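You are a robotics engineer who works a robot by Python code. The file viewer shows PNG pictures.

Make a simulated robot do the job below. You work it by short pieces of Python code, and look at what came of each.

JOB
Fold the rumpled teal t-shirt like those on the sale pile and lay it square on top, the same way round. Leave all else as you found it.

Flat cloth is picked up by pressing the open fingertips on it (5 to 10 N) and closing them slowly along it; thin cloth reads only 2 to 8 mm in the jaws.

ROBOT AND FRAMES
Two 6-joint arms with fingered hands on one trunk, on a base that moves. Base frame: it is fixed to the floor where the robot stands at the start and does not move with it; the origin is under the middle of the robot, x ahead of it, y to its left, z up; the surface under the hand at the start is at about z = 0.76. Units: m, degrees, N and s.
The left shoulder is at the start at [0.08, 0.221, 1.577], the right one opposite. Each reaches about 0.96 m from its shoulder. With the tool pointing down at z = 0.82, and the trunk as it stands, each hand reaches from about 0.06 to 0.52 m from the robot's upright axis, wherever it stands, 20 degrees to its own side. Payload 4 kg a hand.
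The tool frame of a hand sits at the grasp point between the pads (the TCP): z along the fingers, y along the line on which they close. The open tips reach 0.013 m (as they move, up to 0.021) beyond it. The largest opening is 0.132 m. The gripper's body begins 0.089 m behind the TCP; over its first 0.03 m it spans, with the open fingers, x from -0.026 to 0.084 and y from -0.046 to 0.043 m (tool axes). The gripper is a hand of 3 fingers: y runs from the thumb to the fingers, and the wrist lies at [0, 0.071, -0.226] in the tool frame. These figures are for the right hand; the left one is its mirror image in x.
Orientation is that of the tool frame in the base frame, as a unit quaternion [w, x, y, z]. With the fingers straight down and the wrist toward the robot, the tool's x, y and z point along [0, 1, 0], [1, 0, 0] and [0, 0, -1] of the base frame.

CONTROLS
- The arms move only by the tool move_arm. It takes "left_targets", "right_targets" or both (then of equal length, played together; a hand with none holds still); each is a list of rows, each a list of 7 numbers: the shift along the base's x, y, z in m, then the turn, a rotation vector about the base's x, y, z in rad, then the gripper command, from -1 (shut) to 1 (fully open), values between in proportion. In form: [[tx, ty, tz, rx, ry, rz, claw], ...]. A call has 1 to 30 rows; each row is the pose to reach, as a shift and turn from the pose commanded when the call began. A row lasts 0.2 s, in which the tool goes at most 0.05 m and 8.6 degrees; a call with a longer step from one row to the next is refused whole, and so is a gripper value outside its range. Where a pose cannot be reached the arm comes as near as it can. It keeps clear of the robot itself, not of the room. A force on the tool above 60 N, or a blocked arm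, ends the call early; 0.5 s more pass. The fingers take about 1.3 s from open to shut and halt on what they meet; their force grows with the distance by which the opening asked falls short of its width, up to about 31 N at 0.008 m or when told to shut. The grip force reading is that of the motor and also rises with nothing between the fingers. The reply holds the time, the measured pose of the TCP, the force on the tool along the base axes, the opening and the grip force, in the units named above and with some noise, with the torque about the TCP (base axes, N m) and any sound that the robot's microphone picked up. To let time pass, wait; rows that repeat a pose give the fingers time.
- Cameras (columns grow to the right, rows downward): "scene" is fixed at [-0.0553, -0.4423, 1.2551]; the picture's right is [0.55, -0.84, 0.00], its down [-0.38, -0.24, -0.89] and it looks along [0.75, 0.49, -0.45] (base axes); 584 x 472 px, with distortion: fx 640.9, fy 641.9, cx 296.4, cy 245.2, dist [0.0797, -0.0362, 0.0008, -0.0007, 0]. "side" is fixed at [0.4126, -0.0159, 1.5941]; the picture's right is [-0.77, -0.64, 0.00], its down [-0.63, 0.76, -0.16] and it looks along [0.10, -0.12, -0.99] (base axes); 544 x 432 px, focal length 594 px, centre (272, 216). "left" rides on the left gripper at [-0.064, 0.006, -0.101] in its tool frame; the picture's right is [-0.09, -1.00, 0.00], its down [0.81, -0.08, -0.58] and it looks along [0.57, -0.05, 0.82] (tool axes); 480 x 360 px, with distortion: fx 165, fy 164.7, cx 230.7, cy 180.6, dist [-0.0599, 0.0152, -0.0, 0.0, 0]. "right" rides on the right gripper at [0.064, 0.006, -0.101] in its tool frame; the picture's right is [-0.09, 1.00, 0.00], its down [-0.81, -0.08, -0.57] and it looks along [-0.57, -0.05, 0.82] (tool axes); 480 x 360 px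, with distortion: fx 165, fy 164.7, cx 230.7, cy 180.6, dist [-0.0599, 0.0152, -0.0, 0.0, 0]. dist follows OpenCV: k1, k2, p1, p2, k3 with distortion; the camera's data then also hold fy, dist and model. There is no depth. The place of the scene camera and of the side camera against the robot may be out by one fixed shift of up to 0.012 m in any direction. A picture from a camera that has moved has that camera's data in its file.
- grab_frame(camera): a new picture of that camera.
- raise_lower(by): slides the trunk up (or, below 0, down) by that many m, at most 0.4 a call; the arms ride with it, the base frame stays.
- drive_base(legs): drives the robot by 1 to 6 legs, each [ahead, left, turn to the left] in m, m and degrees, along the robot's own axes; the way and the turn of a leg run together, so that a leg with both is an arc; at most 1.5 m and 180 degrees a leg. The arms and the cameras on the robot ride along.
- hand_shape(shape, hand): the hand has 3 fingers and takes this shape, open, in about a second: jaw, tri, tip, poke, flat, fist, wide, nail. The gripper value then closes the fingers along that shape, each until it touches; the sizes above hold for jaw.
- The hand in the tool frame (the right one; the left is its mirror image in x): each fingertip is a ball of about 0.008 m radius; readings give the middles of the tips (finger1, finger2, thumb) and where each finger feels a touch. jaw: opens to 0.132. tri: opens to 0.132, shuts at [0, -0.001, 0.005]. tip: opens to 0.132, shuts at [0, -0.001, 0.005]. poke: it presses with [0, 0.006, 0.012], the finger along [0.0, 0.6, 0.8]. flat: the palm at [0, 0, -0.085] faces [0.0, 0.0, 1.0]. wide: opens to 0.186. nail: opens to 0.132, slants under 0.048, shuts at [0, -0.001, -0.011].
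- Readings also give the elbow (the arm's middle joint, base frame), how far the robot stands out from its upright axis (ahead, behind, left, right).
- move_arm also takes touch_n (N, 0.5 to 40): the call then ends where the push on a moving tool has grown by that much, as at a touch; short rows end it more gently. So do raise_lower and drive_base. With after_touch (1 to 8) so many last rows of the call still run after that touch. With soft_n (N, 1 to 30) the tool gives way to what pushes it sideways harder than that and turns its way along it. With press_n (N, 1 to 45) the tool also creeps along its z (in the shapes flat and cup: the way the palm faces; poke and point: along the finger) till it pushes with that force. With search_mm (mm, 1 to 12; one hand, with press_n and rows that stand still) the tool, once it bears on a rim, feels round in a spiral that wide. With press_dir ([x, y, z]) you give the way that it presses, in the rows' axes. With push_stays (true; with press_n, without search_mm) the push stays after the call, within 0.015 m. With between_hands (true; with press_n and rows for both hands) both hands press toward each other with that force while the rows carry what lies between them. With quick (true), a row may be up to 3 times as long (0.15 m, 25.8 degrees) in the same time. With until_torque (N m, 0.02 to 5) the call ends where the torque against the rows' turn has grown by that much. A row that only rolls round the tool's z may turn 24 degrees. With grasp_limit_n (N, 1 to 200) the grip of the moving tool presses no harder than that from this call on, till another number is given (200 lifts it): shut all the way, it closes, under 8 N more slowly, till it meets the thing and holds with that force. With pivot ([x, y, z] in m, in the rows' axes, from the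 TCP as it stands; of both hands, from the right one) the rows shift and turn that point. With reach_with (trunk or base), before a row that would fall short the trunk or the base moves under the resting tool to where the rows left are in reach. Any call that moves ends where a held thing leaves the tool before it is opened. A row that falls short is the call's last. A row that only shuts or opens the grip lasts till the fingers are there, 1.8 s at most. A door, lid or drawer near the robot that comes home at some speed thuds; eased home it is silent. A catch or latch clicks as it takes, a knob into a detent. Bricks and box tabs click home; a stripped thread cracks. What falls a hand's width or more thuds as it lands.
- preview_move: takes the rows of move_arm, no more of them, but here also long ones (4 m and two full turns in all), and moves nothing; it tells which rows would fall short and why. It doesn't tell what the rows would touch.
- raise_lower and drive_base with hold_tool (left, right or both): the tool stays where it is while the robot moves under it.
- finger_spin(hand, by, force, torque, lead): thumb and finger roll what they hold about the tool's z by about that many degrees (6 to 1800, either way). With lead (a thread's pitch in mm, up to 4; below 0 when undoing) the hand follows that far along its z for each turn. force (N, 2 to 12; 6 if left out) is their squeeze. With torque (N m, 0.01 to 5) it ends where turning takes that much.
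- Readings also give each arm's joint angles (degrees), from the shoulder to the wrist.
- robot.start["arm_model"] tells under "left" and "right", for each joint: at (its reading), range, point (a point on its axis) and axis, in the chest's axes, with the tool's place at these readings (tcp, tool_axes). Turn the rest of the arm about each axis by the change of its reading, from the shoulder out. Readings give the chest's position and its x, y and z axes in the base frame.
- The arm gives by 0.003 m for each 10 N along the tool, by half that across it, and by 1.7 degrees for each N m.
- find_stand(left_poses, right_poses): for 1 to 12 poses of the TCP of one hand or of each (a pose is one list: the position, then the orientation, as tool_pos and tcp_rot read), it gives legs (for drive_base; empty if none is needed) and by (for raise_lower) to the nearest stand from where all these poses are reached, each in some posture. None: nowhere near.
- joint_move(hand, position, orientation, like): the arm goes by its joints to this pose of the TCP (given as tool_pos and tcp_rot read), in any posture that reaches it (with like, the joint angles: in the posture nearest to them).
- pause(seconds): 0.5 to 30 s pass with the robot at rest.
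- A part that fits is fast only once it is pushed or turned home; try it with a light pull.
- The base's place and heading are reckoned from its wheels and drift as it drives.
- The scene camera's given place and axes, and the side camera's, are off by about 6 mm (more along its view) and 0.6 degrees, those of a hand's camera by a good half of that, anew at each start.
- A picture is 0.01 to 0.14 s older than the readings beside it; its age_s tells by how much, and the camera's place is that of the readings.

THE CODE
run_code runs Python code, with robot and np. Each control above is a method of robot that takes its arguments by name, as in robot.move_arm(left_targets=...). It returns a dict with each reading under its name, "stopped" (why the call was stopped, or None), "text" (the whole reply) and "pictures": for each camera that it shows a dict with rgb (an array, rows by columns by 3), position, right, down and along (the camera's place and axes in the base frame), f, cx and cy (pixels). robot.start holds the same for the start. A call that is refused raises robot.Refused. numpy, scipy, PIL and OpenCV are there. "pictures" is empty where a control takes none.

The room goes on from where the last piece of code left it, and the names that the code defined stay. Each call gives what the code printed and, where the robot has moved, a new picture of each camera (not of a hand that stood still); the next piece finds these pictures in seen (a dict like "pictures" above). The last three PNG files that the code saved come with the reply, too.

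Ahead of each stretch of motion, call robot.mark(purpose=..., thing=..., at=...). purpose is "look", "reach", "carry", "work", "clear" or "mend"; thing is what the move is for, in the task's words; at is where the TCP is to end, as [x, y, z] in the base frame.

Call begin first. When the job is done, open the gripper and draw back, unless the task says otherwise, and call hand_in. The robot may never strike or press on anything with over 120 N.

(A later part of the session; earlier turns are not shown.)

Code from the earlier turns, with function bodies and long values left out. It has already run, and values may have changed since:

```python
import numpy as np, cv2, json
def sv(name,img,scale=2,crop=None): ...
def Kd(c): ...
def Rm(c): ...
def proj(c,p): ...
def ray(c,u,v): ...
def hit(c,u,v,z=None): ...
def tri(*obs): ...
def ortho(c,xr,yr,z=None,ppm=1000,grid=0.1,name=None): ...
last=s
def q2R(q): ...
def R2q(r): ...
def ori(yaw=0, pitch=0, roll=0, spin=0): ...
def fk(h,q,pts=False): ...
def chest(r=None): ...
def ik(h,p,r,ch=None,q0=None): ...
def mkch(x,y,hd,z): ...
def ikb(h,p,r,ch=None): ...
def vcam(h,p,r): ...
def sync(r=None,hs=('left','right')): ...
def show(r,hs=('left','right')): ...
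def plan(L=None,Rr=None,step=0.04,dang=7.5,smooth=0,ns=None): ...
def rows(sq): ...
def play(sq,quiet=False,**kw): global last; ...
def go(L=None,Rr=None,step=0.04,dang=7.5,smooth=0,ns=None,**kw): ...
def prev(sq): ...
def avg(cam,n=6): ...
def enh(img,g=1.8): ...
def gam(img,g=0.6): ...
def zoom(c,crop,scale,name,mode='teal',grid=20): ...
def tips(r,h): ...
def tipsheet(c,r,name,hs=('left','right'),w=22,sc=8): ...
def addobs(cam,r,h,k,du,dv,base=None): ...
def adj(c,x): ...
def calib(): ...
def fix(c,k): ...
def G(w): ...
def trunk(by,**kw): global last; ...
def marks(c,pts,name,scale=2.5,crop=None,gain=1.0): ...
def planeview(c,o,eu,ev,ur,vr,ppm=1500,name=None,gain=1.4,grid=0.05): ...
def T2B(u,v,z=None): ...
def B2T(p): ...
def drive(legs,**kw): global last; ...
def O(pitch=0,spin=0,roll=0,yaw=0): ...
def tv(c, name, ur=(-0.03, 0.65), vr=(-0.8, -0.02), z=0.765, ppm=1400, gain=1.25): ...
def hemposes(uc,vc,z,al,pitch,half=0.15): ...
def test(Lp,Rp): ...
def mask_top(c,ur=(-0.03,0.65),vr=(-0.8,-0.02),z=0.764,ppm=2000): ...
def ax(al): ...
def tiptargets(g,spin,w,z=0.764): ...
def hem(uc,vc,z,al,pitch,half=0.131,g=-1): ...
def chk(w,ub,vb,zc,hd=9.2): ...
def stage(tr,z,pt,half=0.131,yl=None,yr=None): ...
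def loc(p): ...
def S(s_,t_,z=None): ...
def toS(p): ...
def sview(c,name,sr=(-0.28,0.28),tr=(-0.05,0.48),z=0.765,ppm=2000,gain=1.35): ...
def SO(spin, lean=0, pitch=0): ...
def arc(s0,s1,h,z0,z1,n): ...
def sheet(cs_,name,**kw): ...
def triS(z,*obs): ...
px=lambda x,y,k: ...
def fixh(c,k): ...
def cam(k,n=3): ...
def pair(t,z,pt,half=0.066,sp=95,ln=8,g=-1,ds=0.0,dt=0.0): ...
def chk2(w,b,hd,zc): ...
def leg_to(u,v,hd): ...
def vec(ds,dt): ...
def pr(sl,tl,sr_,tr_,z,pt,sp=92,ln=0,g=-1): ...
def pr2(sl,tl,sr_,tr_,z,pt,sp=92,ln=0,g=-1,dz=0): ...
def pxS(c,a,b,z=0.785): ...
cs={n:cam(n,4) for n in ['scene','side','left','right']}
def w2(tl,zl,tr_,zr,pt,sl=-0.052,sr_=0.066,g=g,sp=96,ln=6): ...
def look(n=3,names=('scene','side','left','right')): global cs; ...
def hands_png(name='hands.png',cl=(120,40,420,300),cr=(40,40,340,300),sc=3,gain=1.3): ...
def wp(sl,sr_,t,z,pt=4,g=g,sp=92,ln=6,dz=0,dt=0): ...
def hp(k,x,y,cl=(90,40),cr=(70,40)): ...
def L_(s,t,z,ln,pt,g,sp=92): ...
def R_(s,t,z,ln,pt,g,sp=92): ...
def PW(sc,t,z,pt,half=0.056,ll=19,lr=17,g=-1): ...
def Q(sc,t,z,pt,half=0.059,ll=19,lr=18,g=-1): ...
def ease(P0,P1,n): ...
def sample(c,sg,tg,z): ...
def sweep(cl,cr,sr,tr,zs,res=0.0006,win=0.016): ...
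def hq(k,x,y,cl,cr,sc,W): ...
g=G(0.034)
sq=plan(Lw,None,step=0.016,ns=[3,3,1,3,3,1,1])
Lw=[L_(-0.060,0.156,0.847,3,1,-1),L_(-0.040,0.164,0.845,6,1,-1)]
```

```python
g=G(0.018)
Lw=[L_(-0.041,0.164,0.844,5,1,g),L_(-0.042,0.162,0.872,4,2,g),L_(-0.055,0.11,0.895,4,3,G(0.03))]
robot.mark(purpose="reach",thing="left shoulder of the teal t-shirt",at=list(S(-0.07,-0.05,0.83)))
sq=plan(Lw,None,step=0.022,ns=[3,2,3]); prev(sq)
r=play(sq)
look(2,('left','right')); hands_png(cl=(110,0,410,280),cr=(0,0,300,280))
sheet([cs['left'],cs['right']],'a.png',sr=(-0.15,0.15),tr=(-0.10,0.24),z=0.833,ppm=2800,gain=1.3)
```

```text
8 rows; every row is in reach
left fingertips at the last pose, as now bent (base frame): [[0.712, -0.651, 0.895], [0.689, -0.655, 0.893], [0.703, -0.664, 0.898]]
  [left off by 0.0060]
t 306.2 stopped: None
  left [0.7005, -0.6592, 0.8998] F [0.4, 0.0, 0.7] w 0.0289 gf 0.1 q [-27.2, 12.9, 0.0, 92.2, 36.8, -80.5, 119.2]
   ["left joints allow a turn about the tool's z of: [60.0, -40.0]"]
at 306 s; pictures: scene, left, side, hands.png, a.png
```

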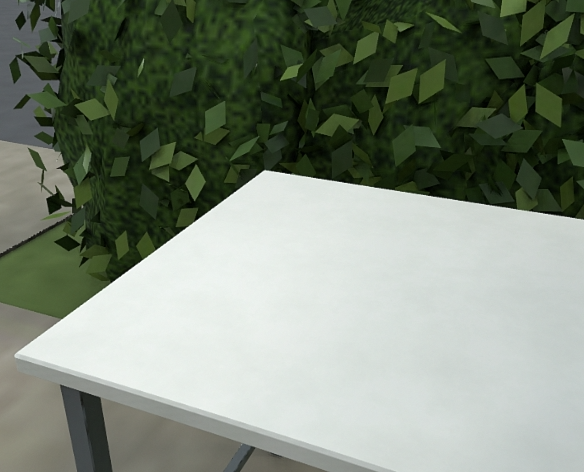

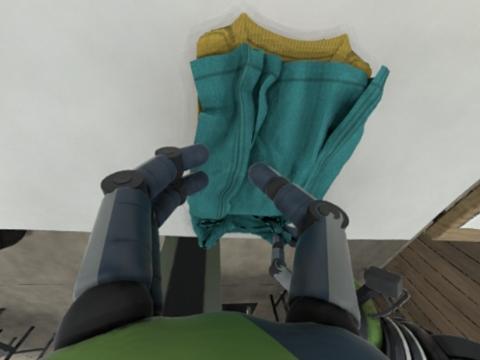

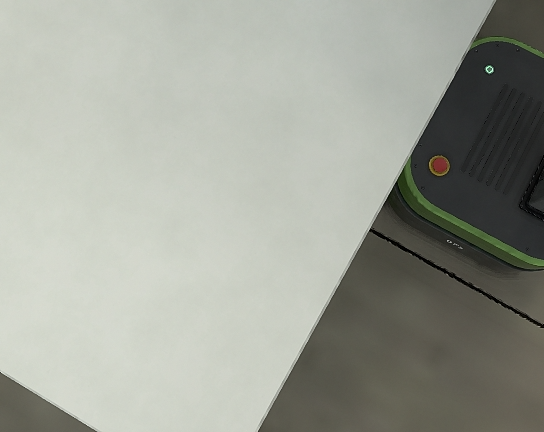

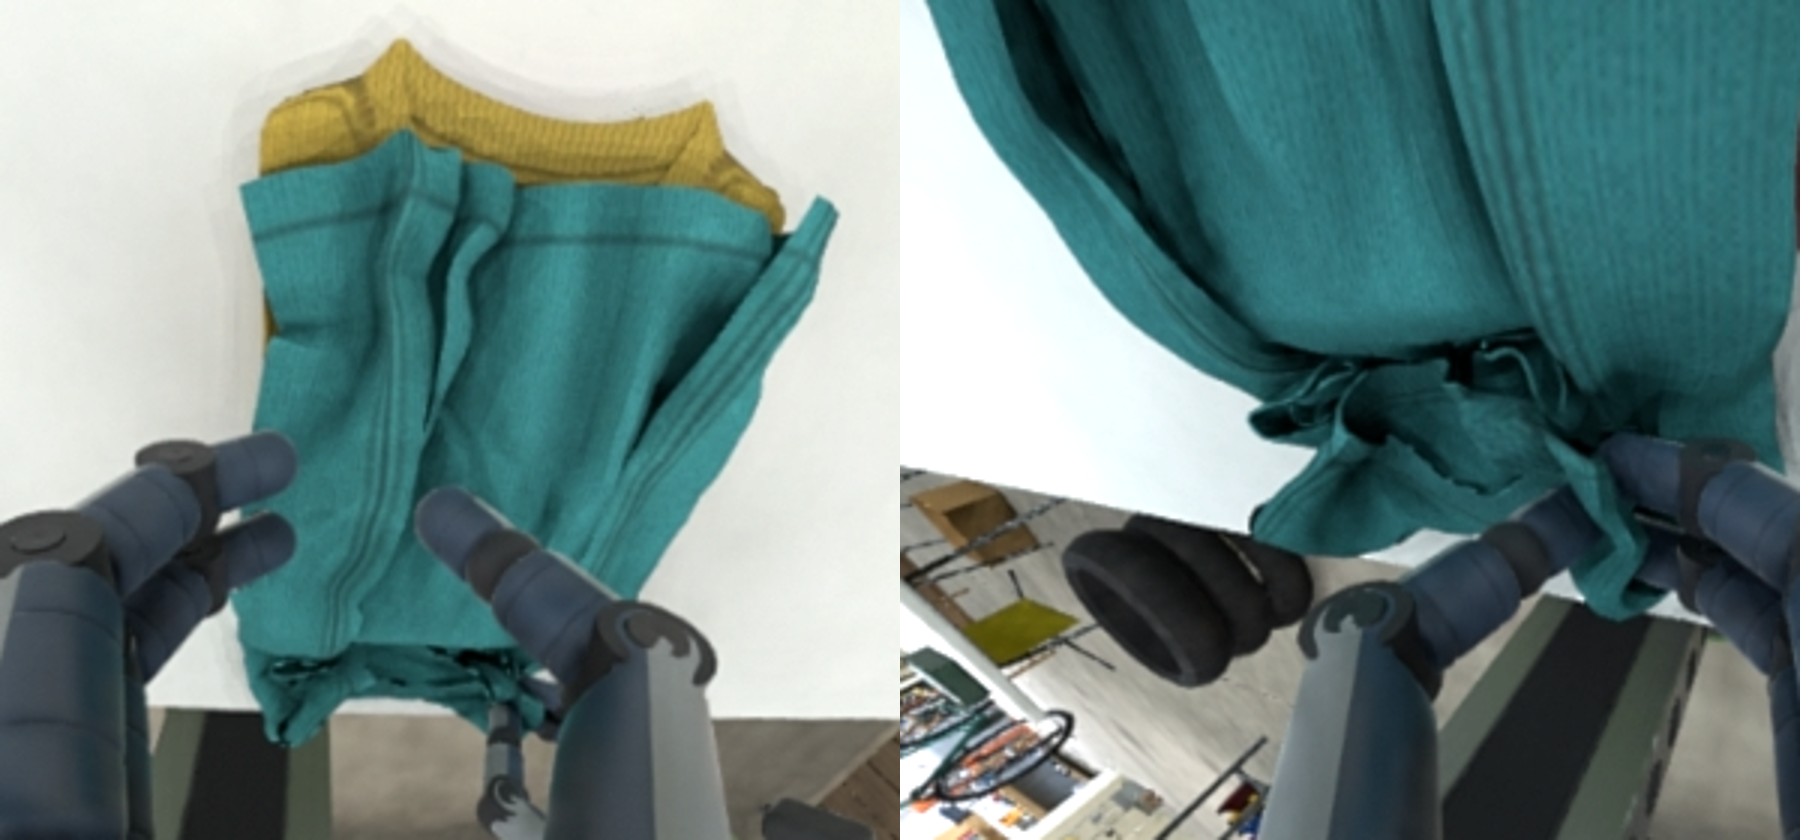

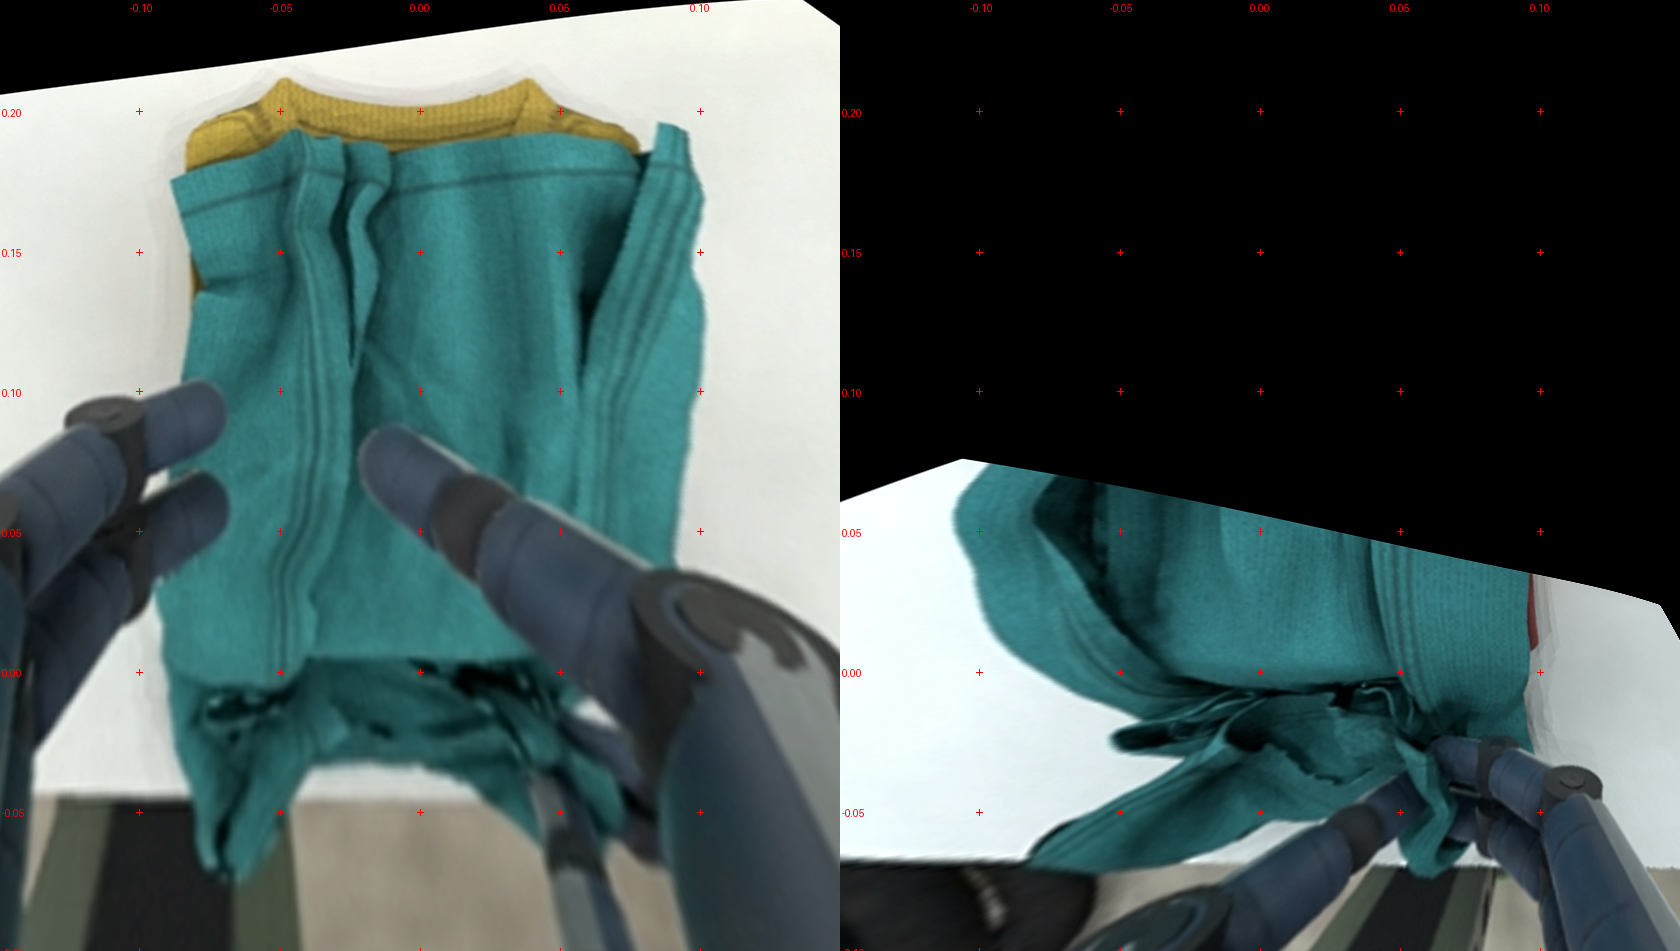

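```python
look(3,('left','right'))
hands_png('hands.png',cl=(0,0,480,360),cr=(0,0,480,360),sc=2,gain=1.3)
for k in ('left','right'):
    c=cs[k]; print(k,toS(c['position']) if True else '', np.round(c['along'],2))
```

```text
left [-0.06547622  0.16586956] [-0.49 -0.22 -0.84]
right [0.10071251 0.01127578] [-0.58  0.27 -0.77]
at 306 s; pictures: hands.png
```

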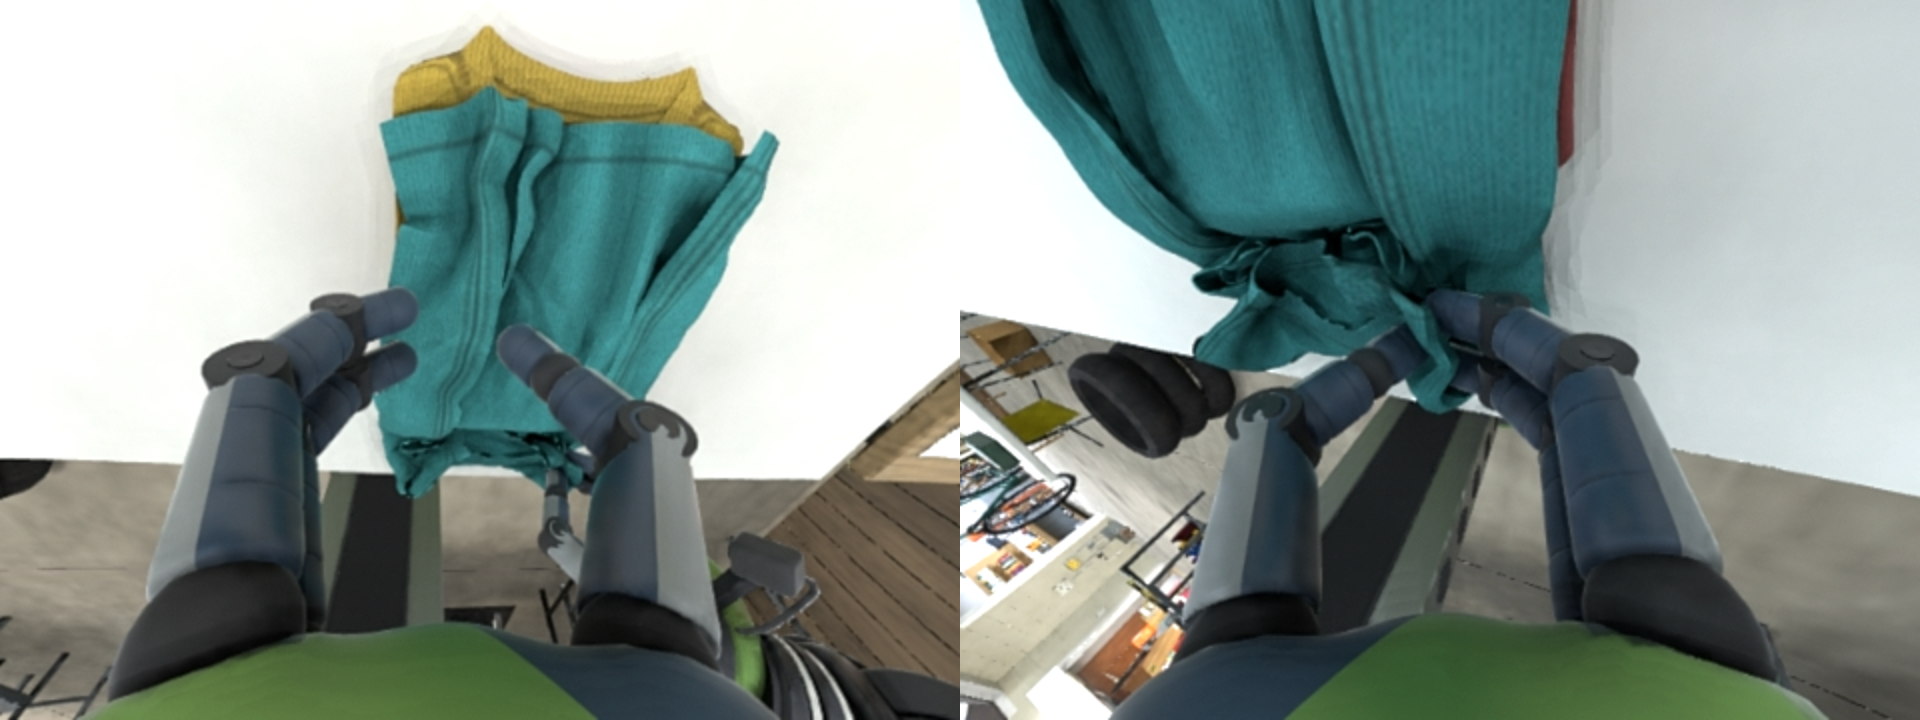

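```python
CL=(170,190,310,270); CR=(100,100,240,180+30)
CL=(170,180,310,270); CR=(100,110,240,200)
hands_png('hands.png',cl=CL,cr=CR,sc=6,gain=1.8)
cs0=dict(cs)
p,e=tri((cs['left'],203,247),(cs['right'],119,177)); print(toS(p),p[2],e)
```

```text
[-0.07129568 -0.06304021] 0.8372 [0.001, 0.001]
at 306 s; pictures: hands.png
```

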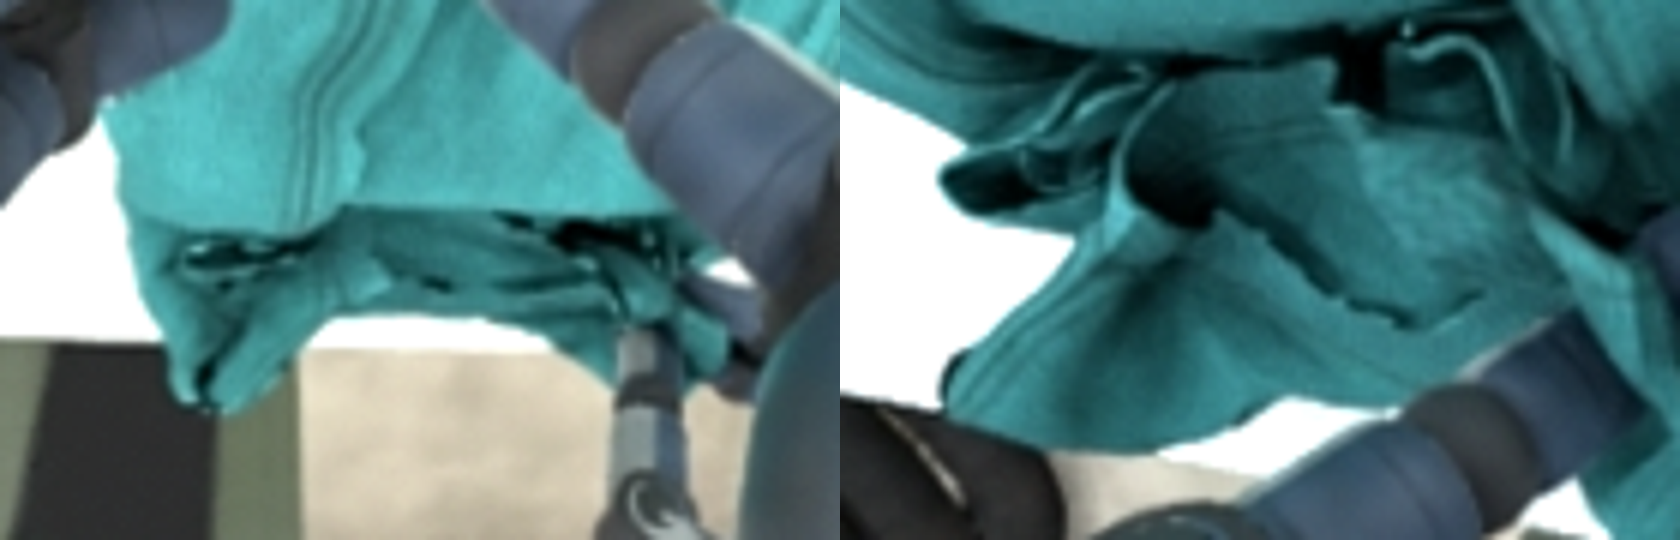

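```python
robot.mark(purpose="reach",thing="left shoulder of the teal t-shirt",at=list(map(float,S(-0.062,-0.055,0.835))))
sq=plan(L=[L_(-0.066,0.02,0.90,12,4,G(0.034)),L_(-0.074,-0.045,0.882,22,4,G(0.034))],step=0.03,smooth=1)
prev(sq)
```

```text
6 rows; every row is in reach
left fingertips at the last pose, as now bent (base frame): [[0.558, -0.646, 0.867], [0.534, -0.652, 0.865], [0.554, -0.691, 0.885]]
at 306 s; pictures: scene, side
```

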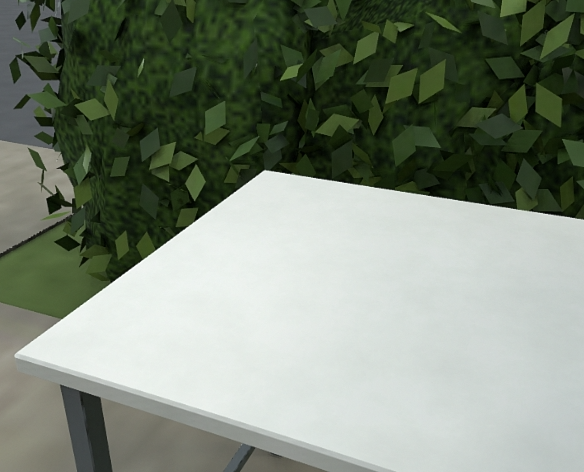

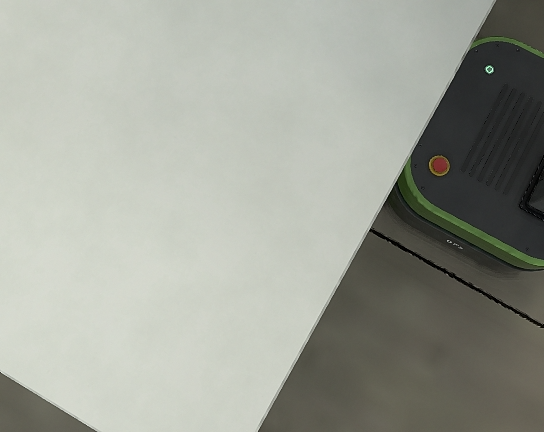

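```python
play(sq)
look(3,('left','right'))
CL=(130,60,370,260); CR=(70,60,310,260)
hands_png('hands.png',cl=CL,cr=CR,sc=4,gain=1.7)
print([ (toS(p).round(4),round(p[2],4)) for p in tips(last,'left')])
print([ (toS(p).round(4),round(p[2],4)) for p in tips(last,'right')])
```

```text
t 308.0 stopped: None
  left [0.5503, -0.6677, 0.8803] F [0.2, 0.1, 0.1] w 0.0327 gf 0.1 q [-26.1, -14.5, 0.0, 112.7, 55.6, -68.3, 108.7]
   ["left joints allow a turn about the tool's z of: [70.0, -40.0]"]
[(array([-0.0958, -0.0311]), np.float64(0.8672)), (array([-0.0943, -0.0546]), np.float64(0.8638)), (array([-0.0487, -0.0423]), np.float64(0.8866))]
[(array([ 0.0633, -0.0365]), np.float64(0.8238)), (array([ 0.0637, -0.0608]), np.float64(0.8216)), (array([ 0.0508, -0.0486]), np.float64(0.8302))]
at 308 s; pictures: scene, left, side, hands.png
```

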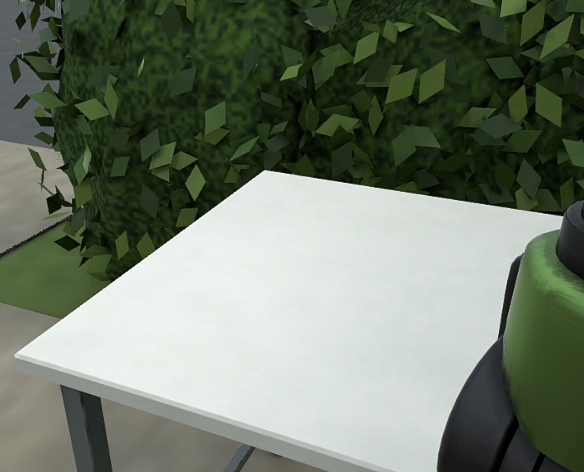

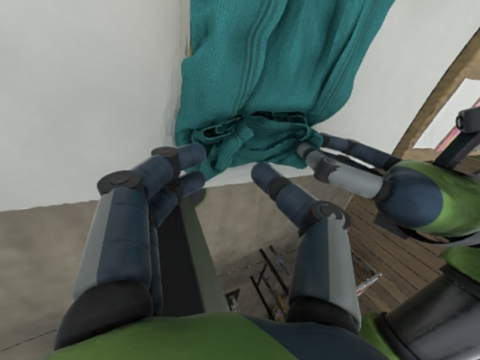

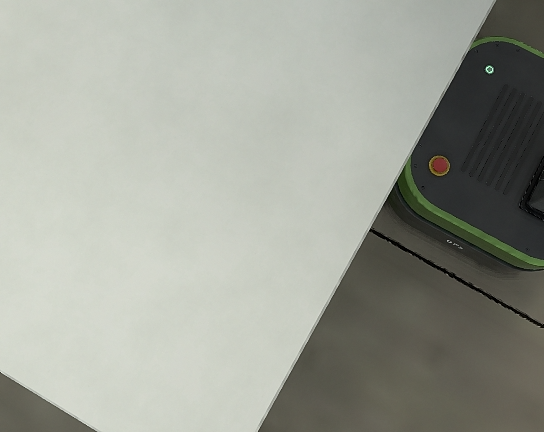

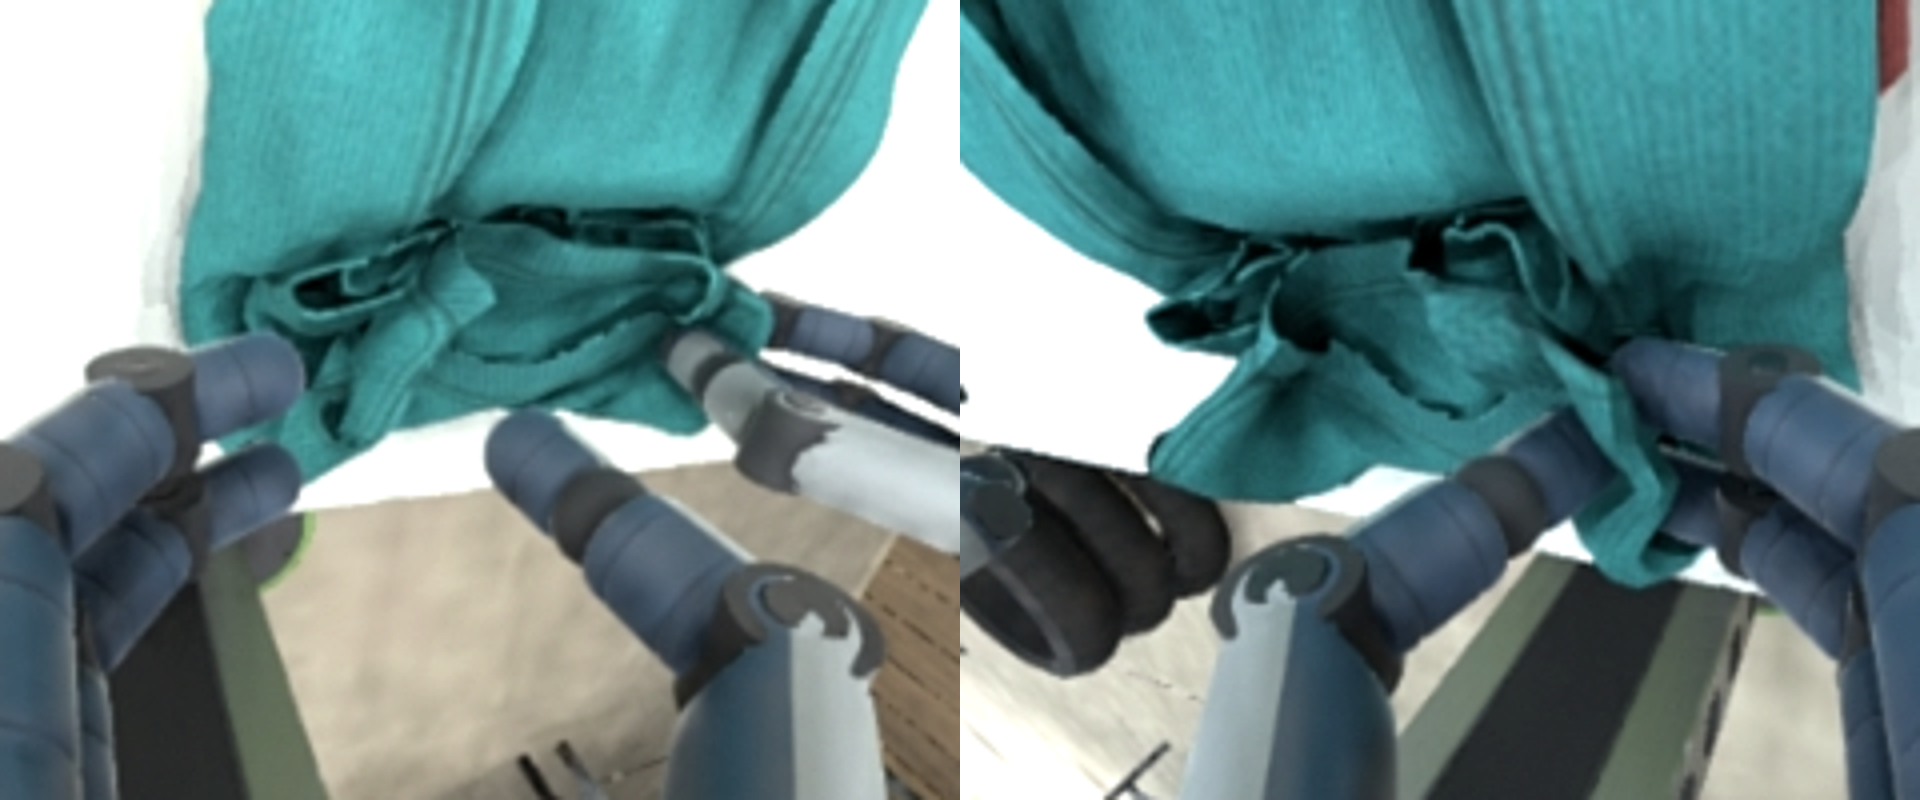

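```python
def H(k,x,y): return hq(k,x,y,CL,CR,4,960)
def T2(a,b,n=''):
    p,e=tri(H('left',*a),H('right',*b)); print(n,toS(p).round(4),p[2],e); return p
pts=[T2((355,446),(1155,478),'sh corner'),T2((493,300),(1328,345),'collar tip'),T2((460,245),(1270,315),'neck pt'),T2((252,305),(1150,320),'sleeve'),T2((410,295),(1255,345),'shoulder seam at collar')]
CL2=(180,100,280,190); CR2=(105,110,205,200)
hands_png('hands.png',cl=CL2,cr=CR2,sc=9,gain=1.9)
```

```text
sh corner [-0.0658 -0.0621] 0.8409 [0.0005, 0.0005]
collar tip [-0.0179 -0.0337] 0.816 [0.0, 0.0]
neck pt [-0.0308 -0.0223] 0.8174 [0.0038, 0.0038]
sleeve [-0.0857 -0.0326] 0.8132 [0.0025, 0.0025]
shoulder seam at collar [-0.0432 -0.0338] 0.8152 [0.0012, 0.0012]
at 308 s; pictures: hands.png
```

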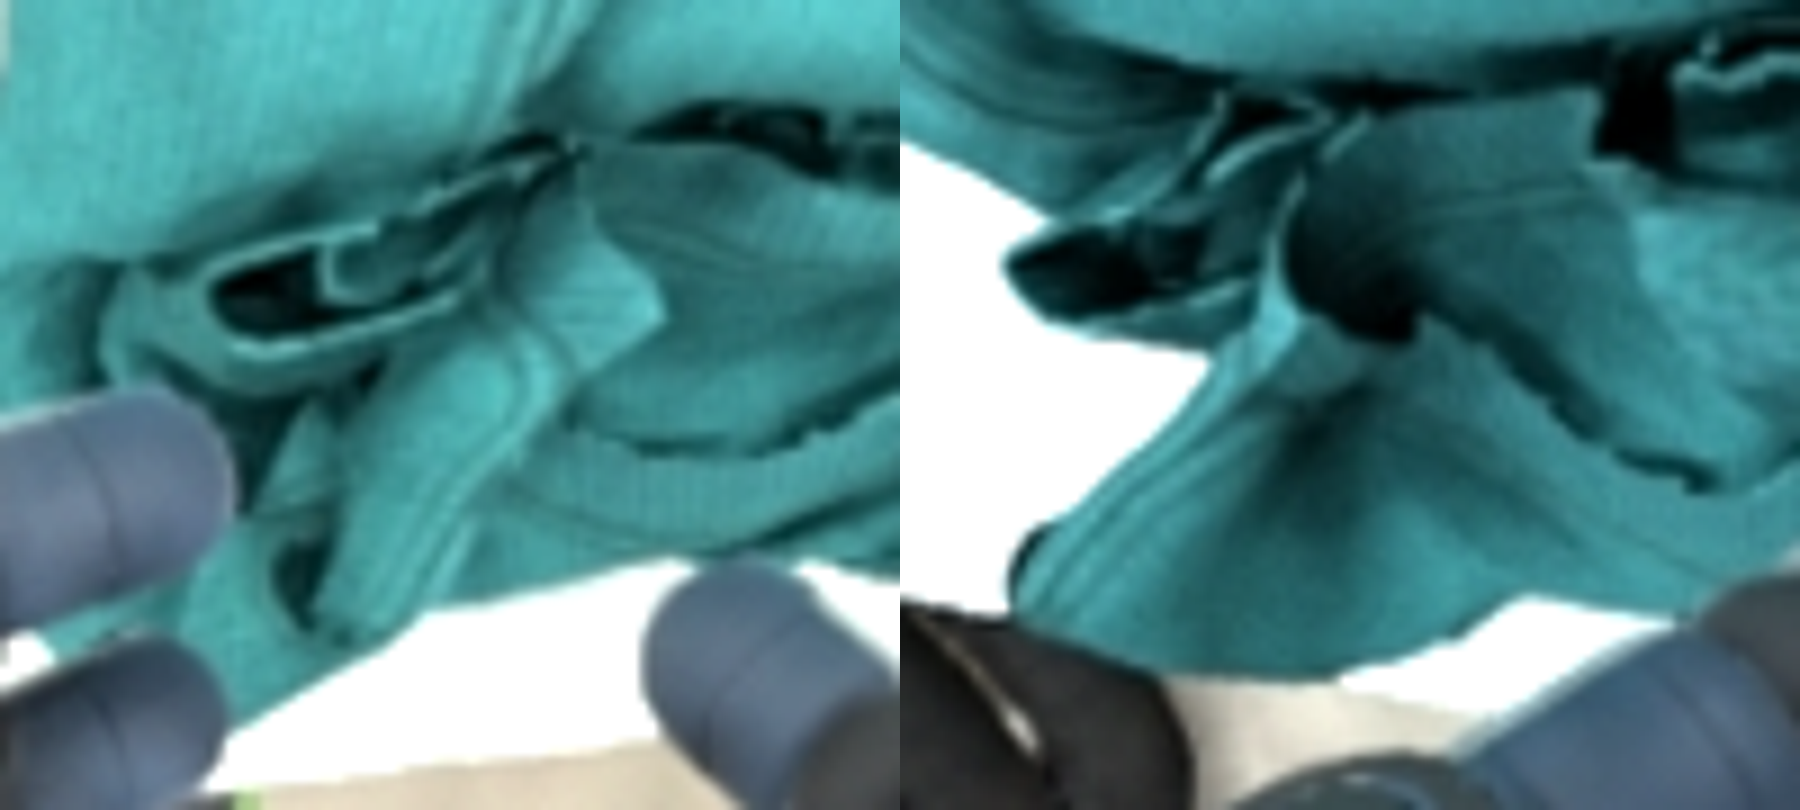

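```python
def H2(k,x,y): return hq(k,x,y,CL2,CR2,9,900)
def epi(obs,zs):
    return [hit(obs[0],obs[1],obs[2],z) for z in zs]
P=[]
for xy in ((1150,665),(1320,680),(1450,640)):
    pp=epi(H2('right',*xy),(0.84,0.83,0.82,0.81,0.80,0.79)); P+=pp
    print(xy,[(toS(p).round(3).tolist(),p[2].round(3)) for p in pp])
marks(cs['left'],P,'a.png',scale=8,crop=(160,100,290,210),gain=1.8)
marks(cs0['left'],P,'b.png',scale=10,crop=(175,200,275,265),gain=1.8)
```

```text
(1150, 665) [([-0.047, -0.064], np.float64(0.84)), ([-0.065, -0.074], np.float64(0.83)), ([-0.082, -0.083], np.float64(0.82)), ([-0.1, -0.092], np.float64(0.81)), ([-0.118, -0.101], np.float64(0.8)), ([-0.136, -0.11], np.float64(0.79))]
(1320, 680) [([-0.02, -0.062], np.float64(0.84)), ([-0.034, -0.071], np.float64(0.83)), ([-0.049, -0.08], np.float64(0.82)), ([-0.063, -0.088], np.float64(0.81)), ([-0.078, -0.097], np.float64(0.8)), ([-0.092, -0.106], np.float64(0.79))]
(1450, 640) [([0.0, -0.054], np.float64(0.84)), ([-0.012, -0.062], np.float64(0.83)), ([-0.024, -0.07], np.float64(0.82)), ([-0.036, -0.078], np.float64(0.81)), ([-0.048, -0.086], np.float64(0.8)), ([-0.06, -0.094], np.float64(0.79))]
at 308 s; pictures: a.png, b.png
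```

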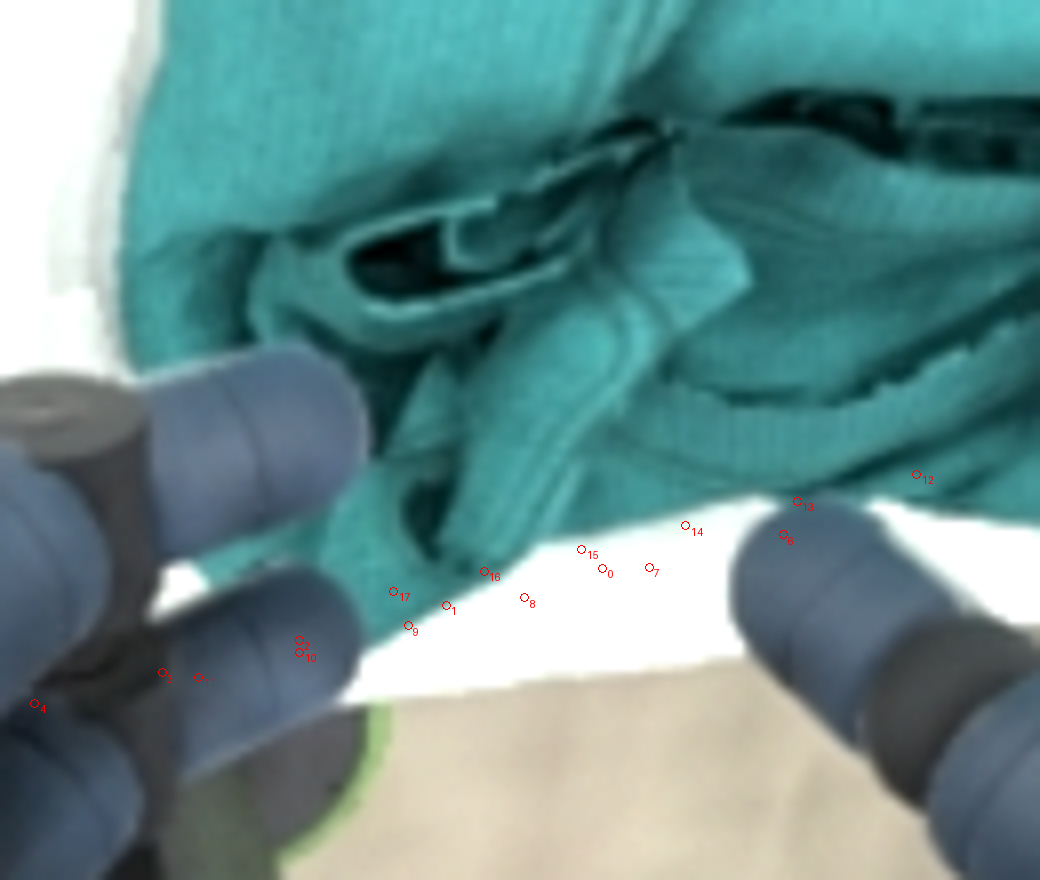

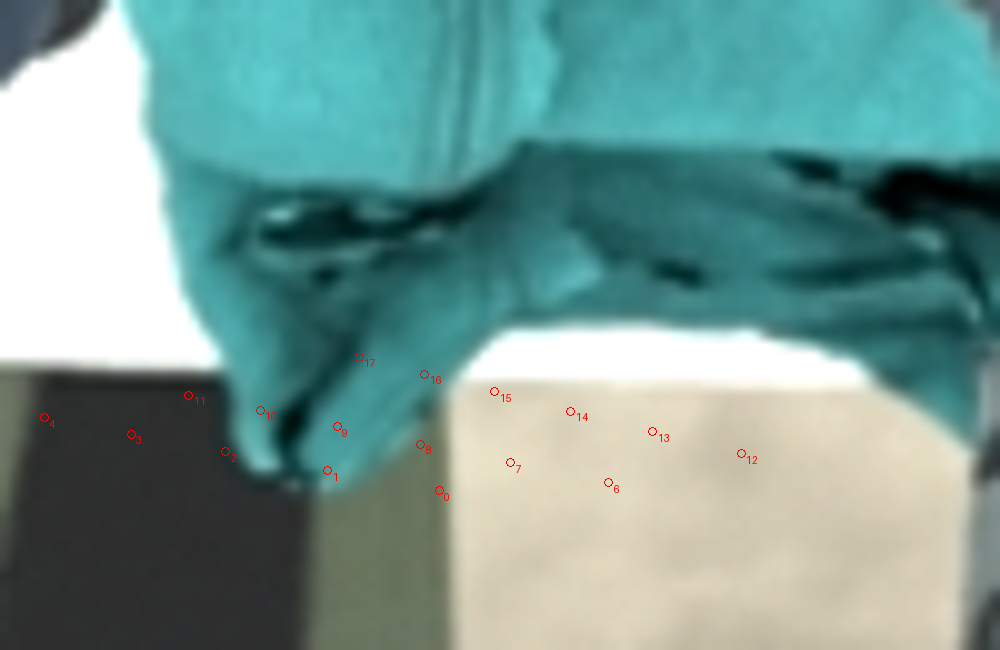

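```python
sq=plan(L=[L_(-0.070,-0.058,0.850,21,4,G(0.04)),L_(-0.065,-0.061,0.8235,20,4,G(0.04))],step=0.015,smooth=1)
prev(sq)
play(sq)
look(3,('left','right'))
CL=(130,60,370,260); CR=(70,60,310,260)
hands_png('hands.png',cl=CL,cr=CR,sc=4,gain=1.7)
print([ (toS(p).round(4),round(p[2],4)) for p in tips(last,'left')])
```

```text
5 rows; every row is in reach
left fingertips at the last pose, as now bent (base frame): [[0.543, -0.656, 0.808], [0.52, -0.661, 0.806], [0.541, -0.705, 0.826]]
t 309.5 stopped: None
  left [0.5322, -0.6802, 0.82] F [-0.2, 0.5, 0.3] w 0.0385 gf 0.0 q [-30.3, -15.3, 0.0, 104.3, 55.9, -60.4, 103.8]
   ["left joints allow a turn about the tool's z of: [90.0, -40.0]"]
[(array([-0.0909, -0.0506]), np.float64(0.8062)), (array([-0.0892, -0.0761]), np.float64(0.8041)), (array([-0.0371, -0.062 ]), np.float64(0.8255))]
at 310 s; pictures: scene, left, side, hands.png
```

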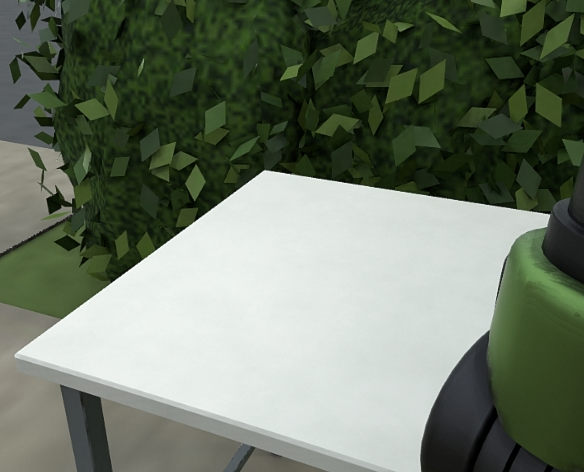

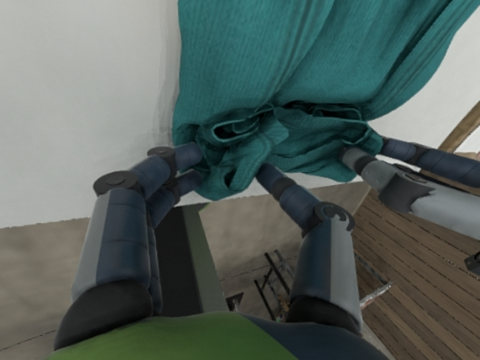

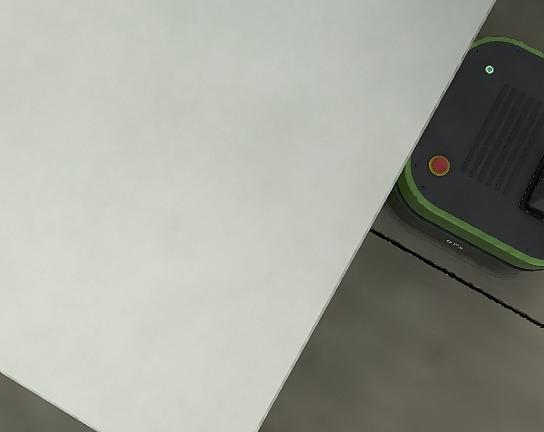

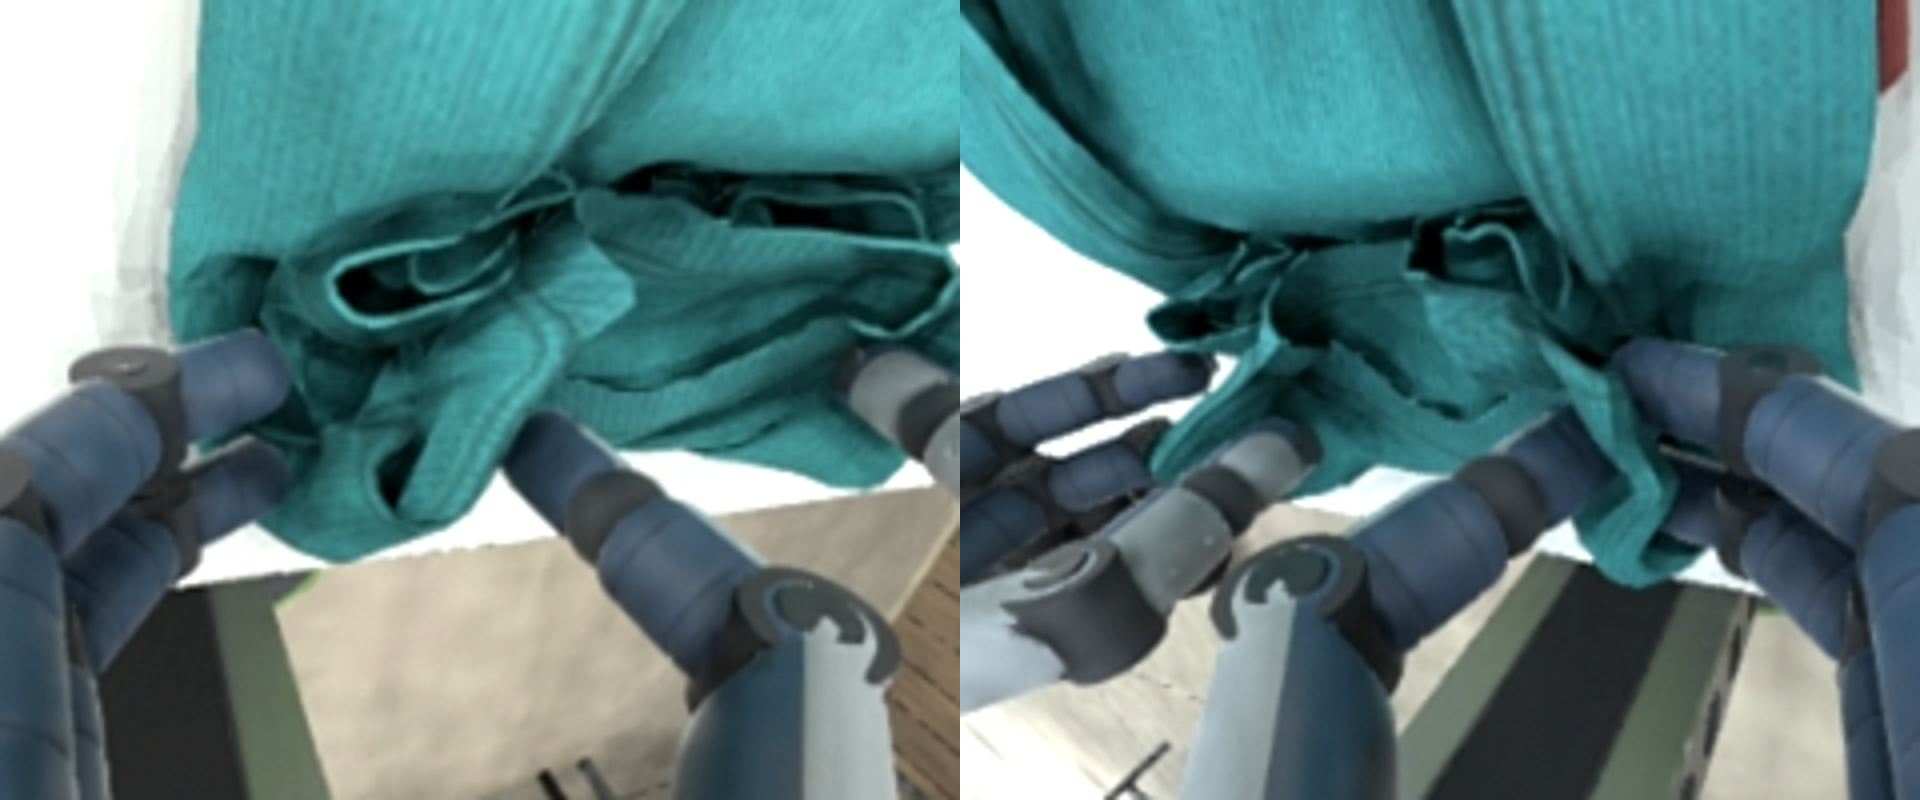

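```python
sq=plan(L=[L_(-0.057,-0.061,0.8265,20,4,-1),(None,None,-1)],ns=[6,2])
play(sq)
look(3,('left','right'))
hands_png('hands.png',cl=CL,cr=CR,sc=4,gain=1.7)
print([ (toS(p).round(4),round(p[2],4)) for p in tips(last,'left')])
```

```text
t 311.7 stopped: None
  left [0.5355, -0.6881, 0.8252] F [-0.7, 0.6, 1.1] w 0.0 gf 29.0 q [-31.7, -14.5, 0.0, 104.3, 55.2, -59.7, 105.4]
   ["left joints allow a turn about the tool's z of: [90.0, -40.0]"]
[(array([-0.0605, -0.0493]), np.float64(0.8186)), (array([-0.0612, -0.073 ]), np.float64(0.816)), (array([-0.0448, -0.0599]), np.float64(0.8249))]
at 312 s; pictures: scene, left, side, hands.png
```

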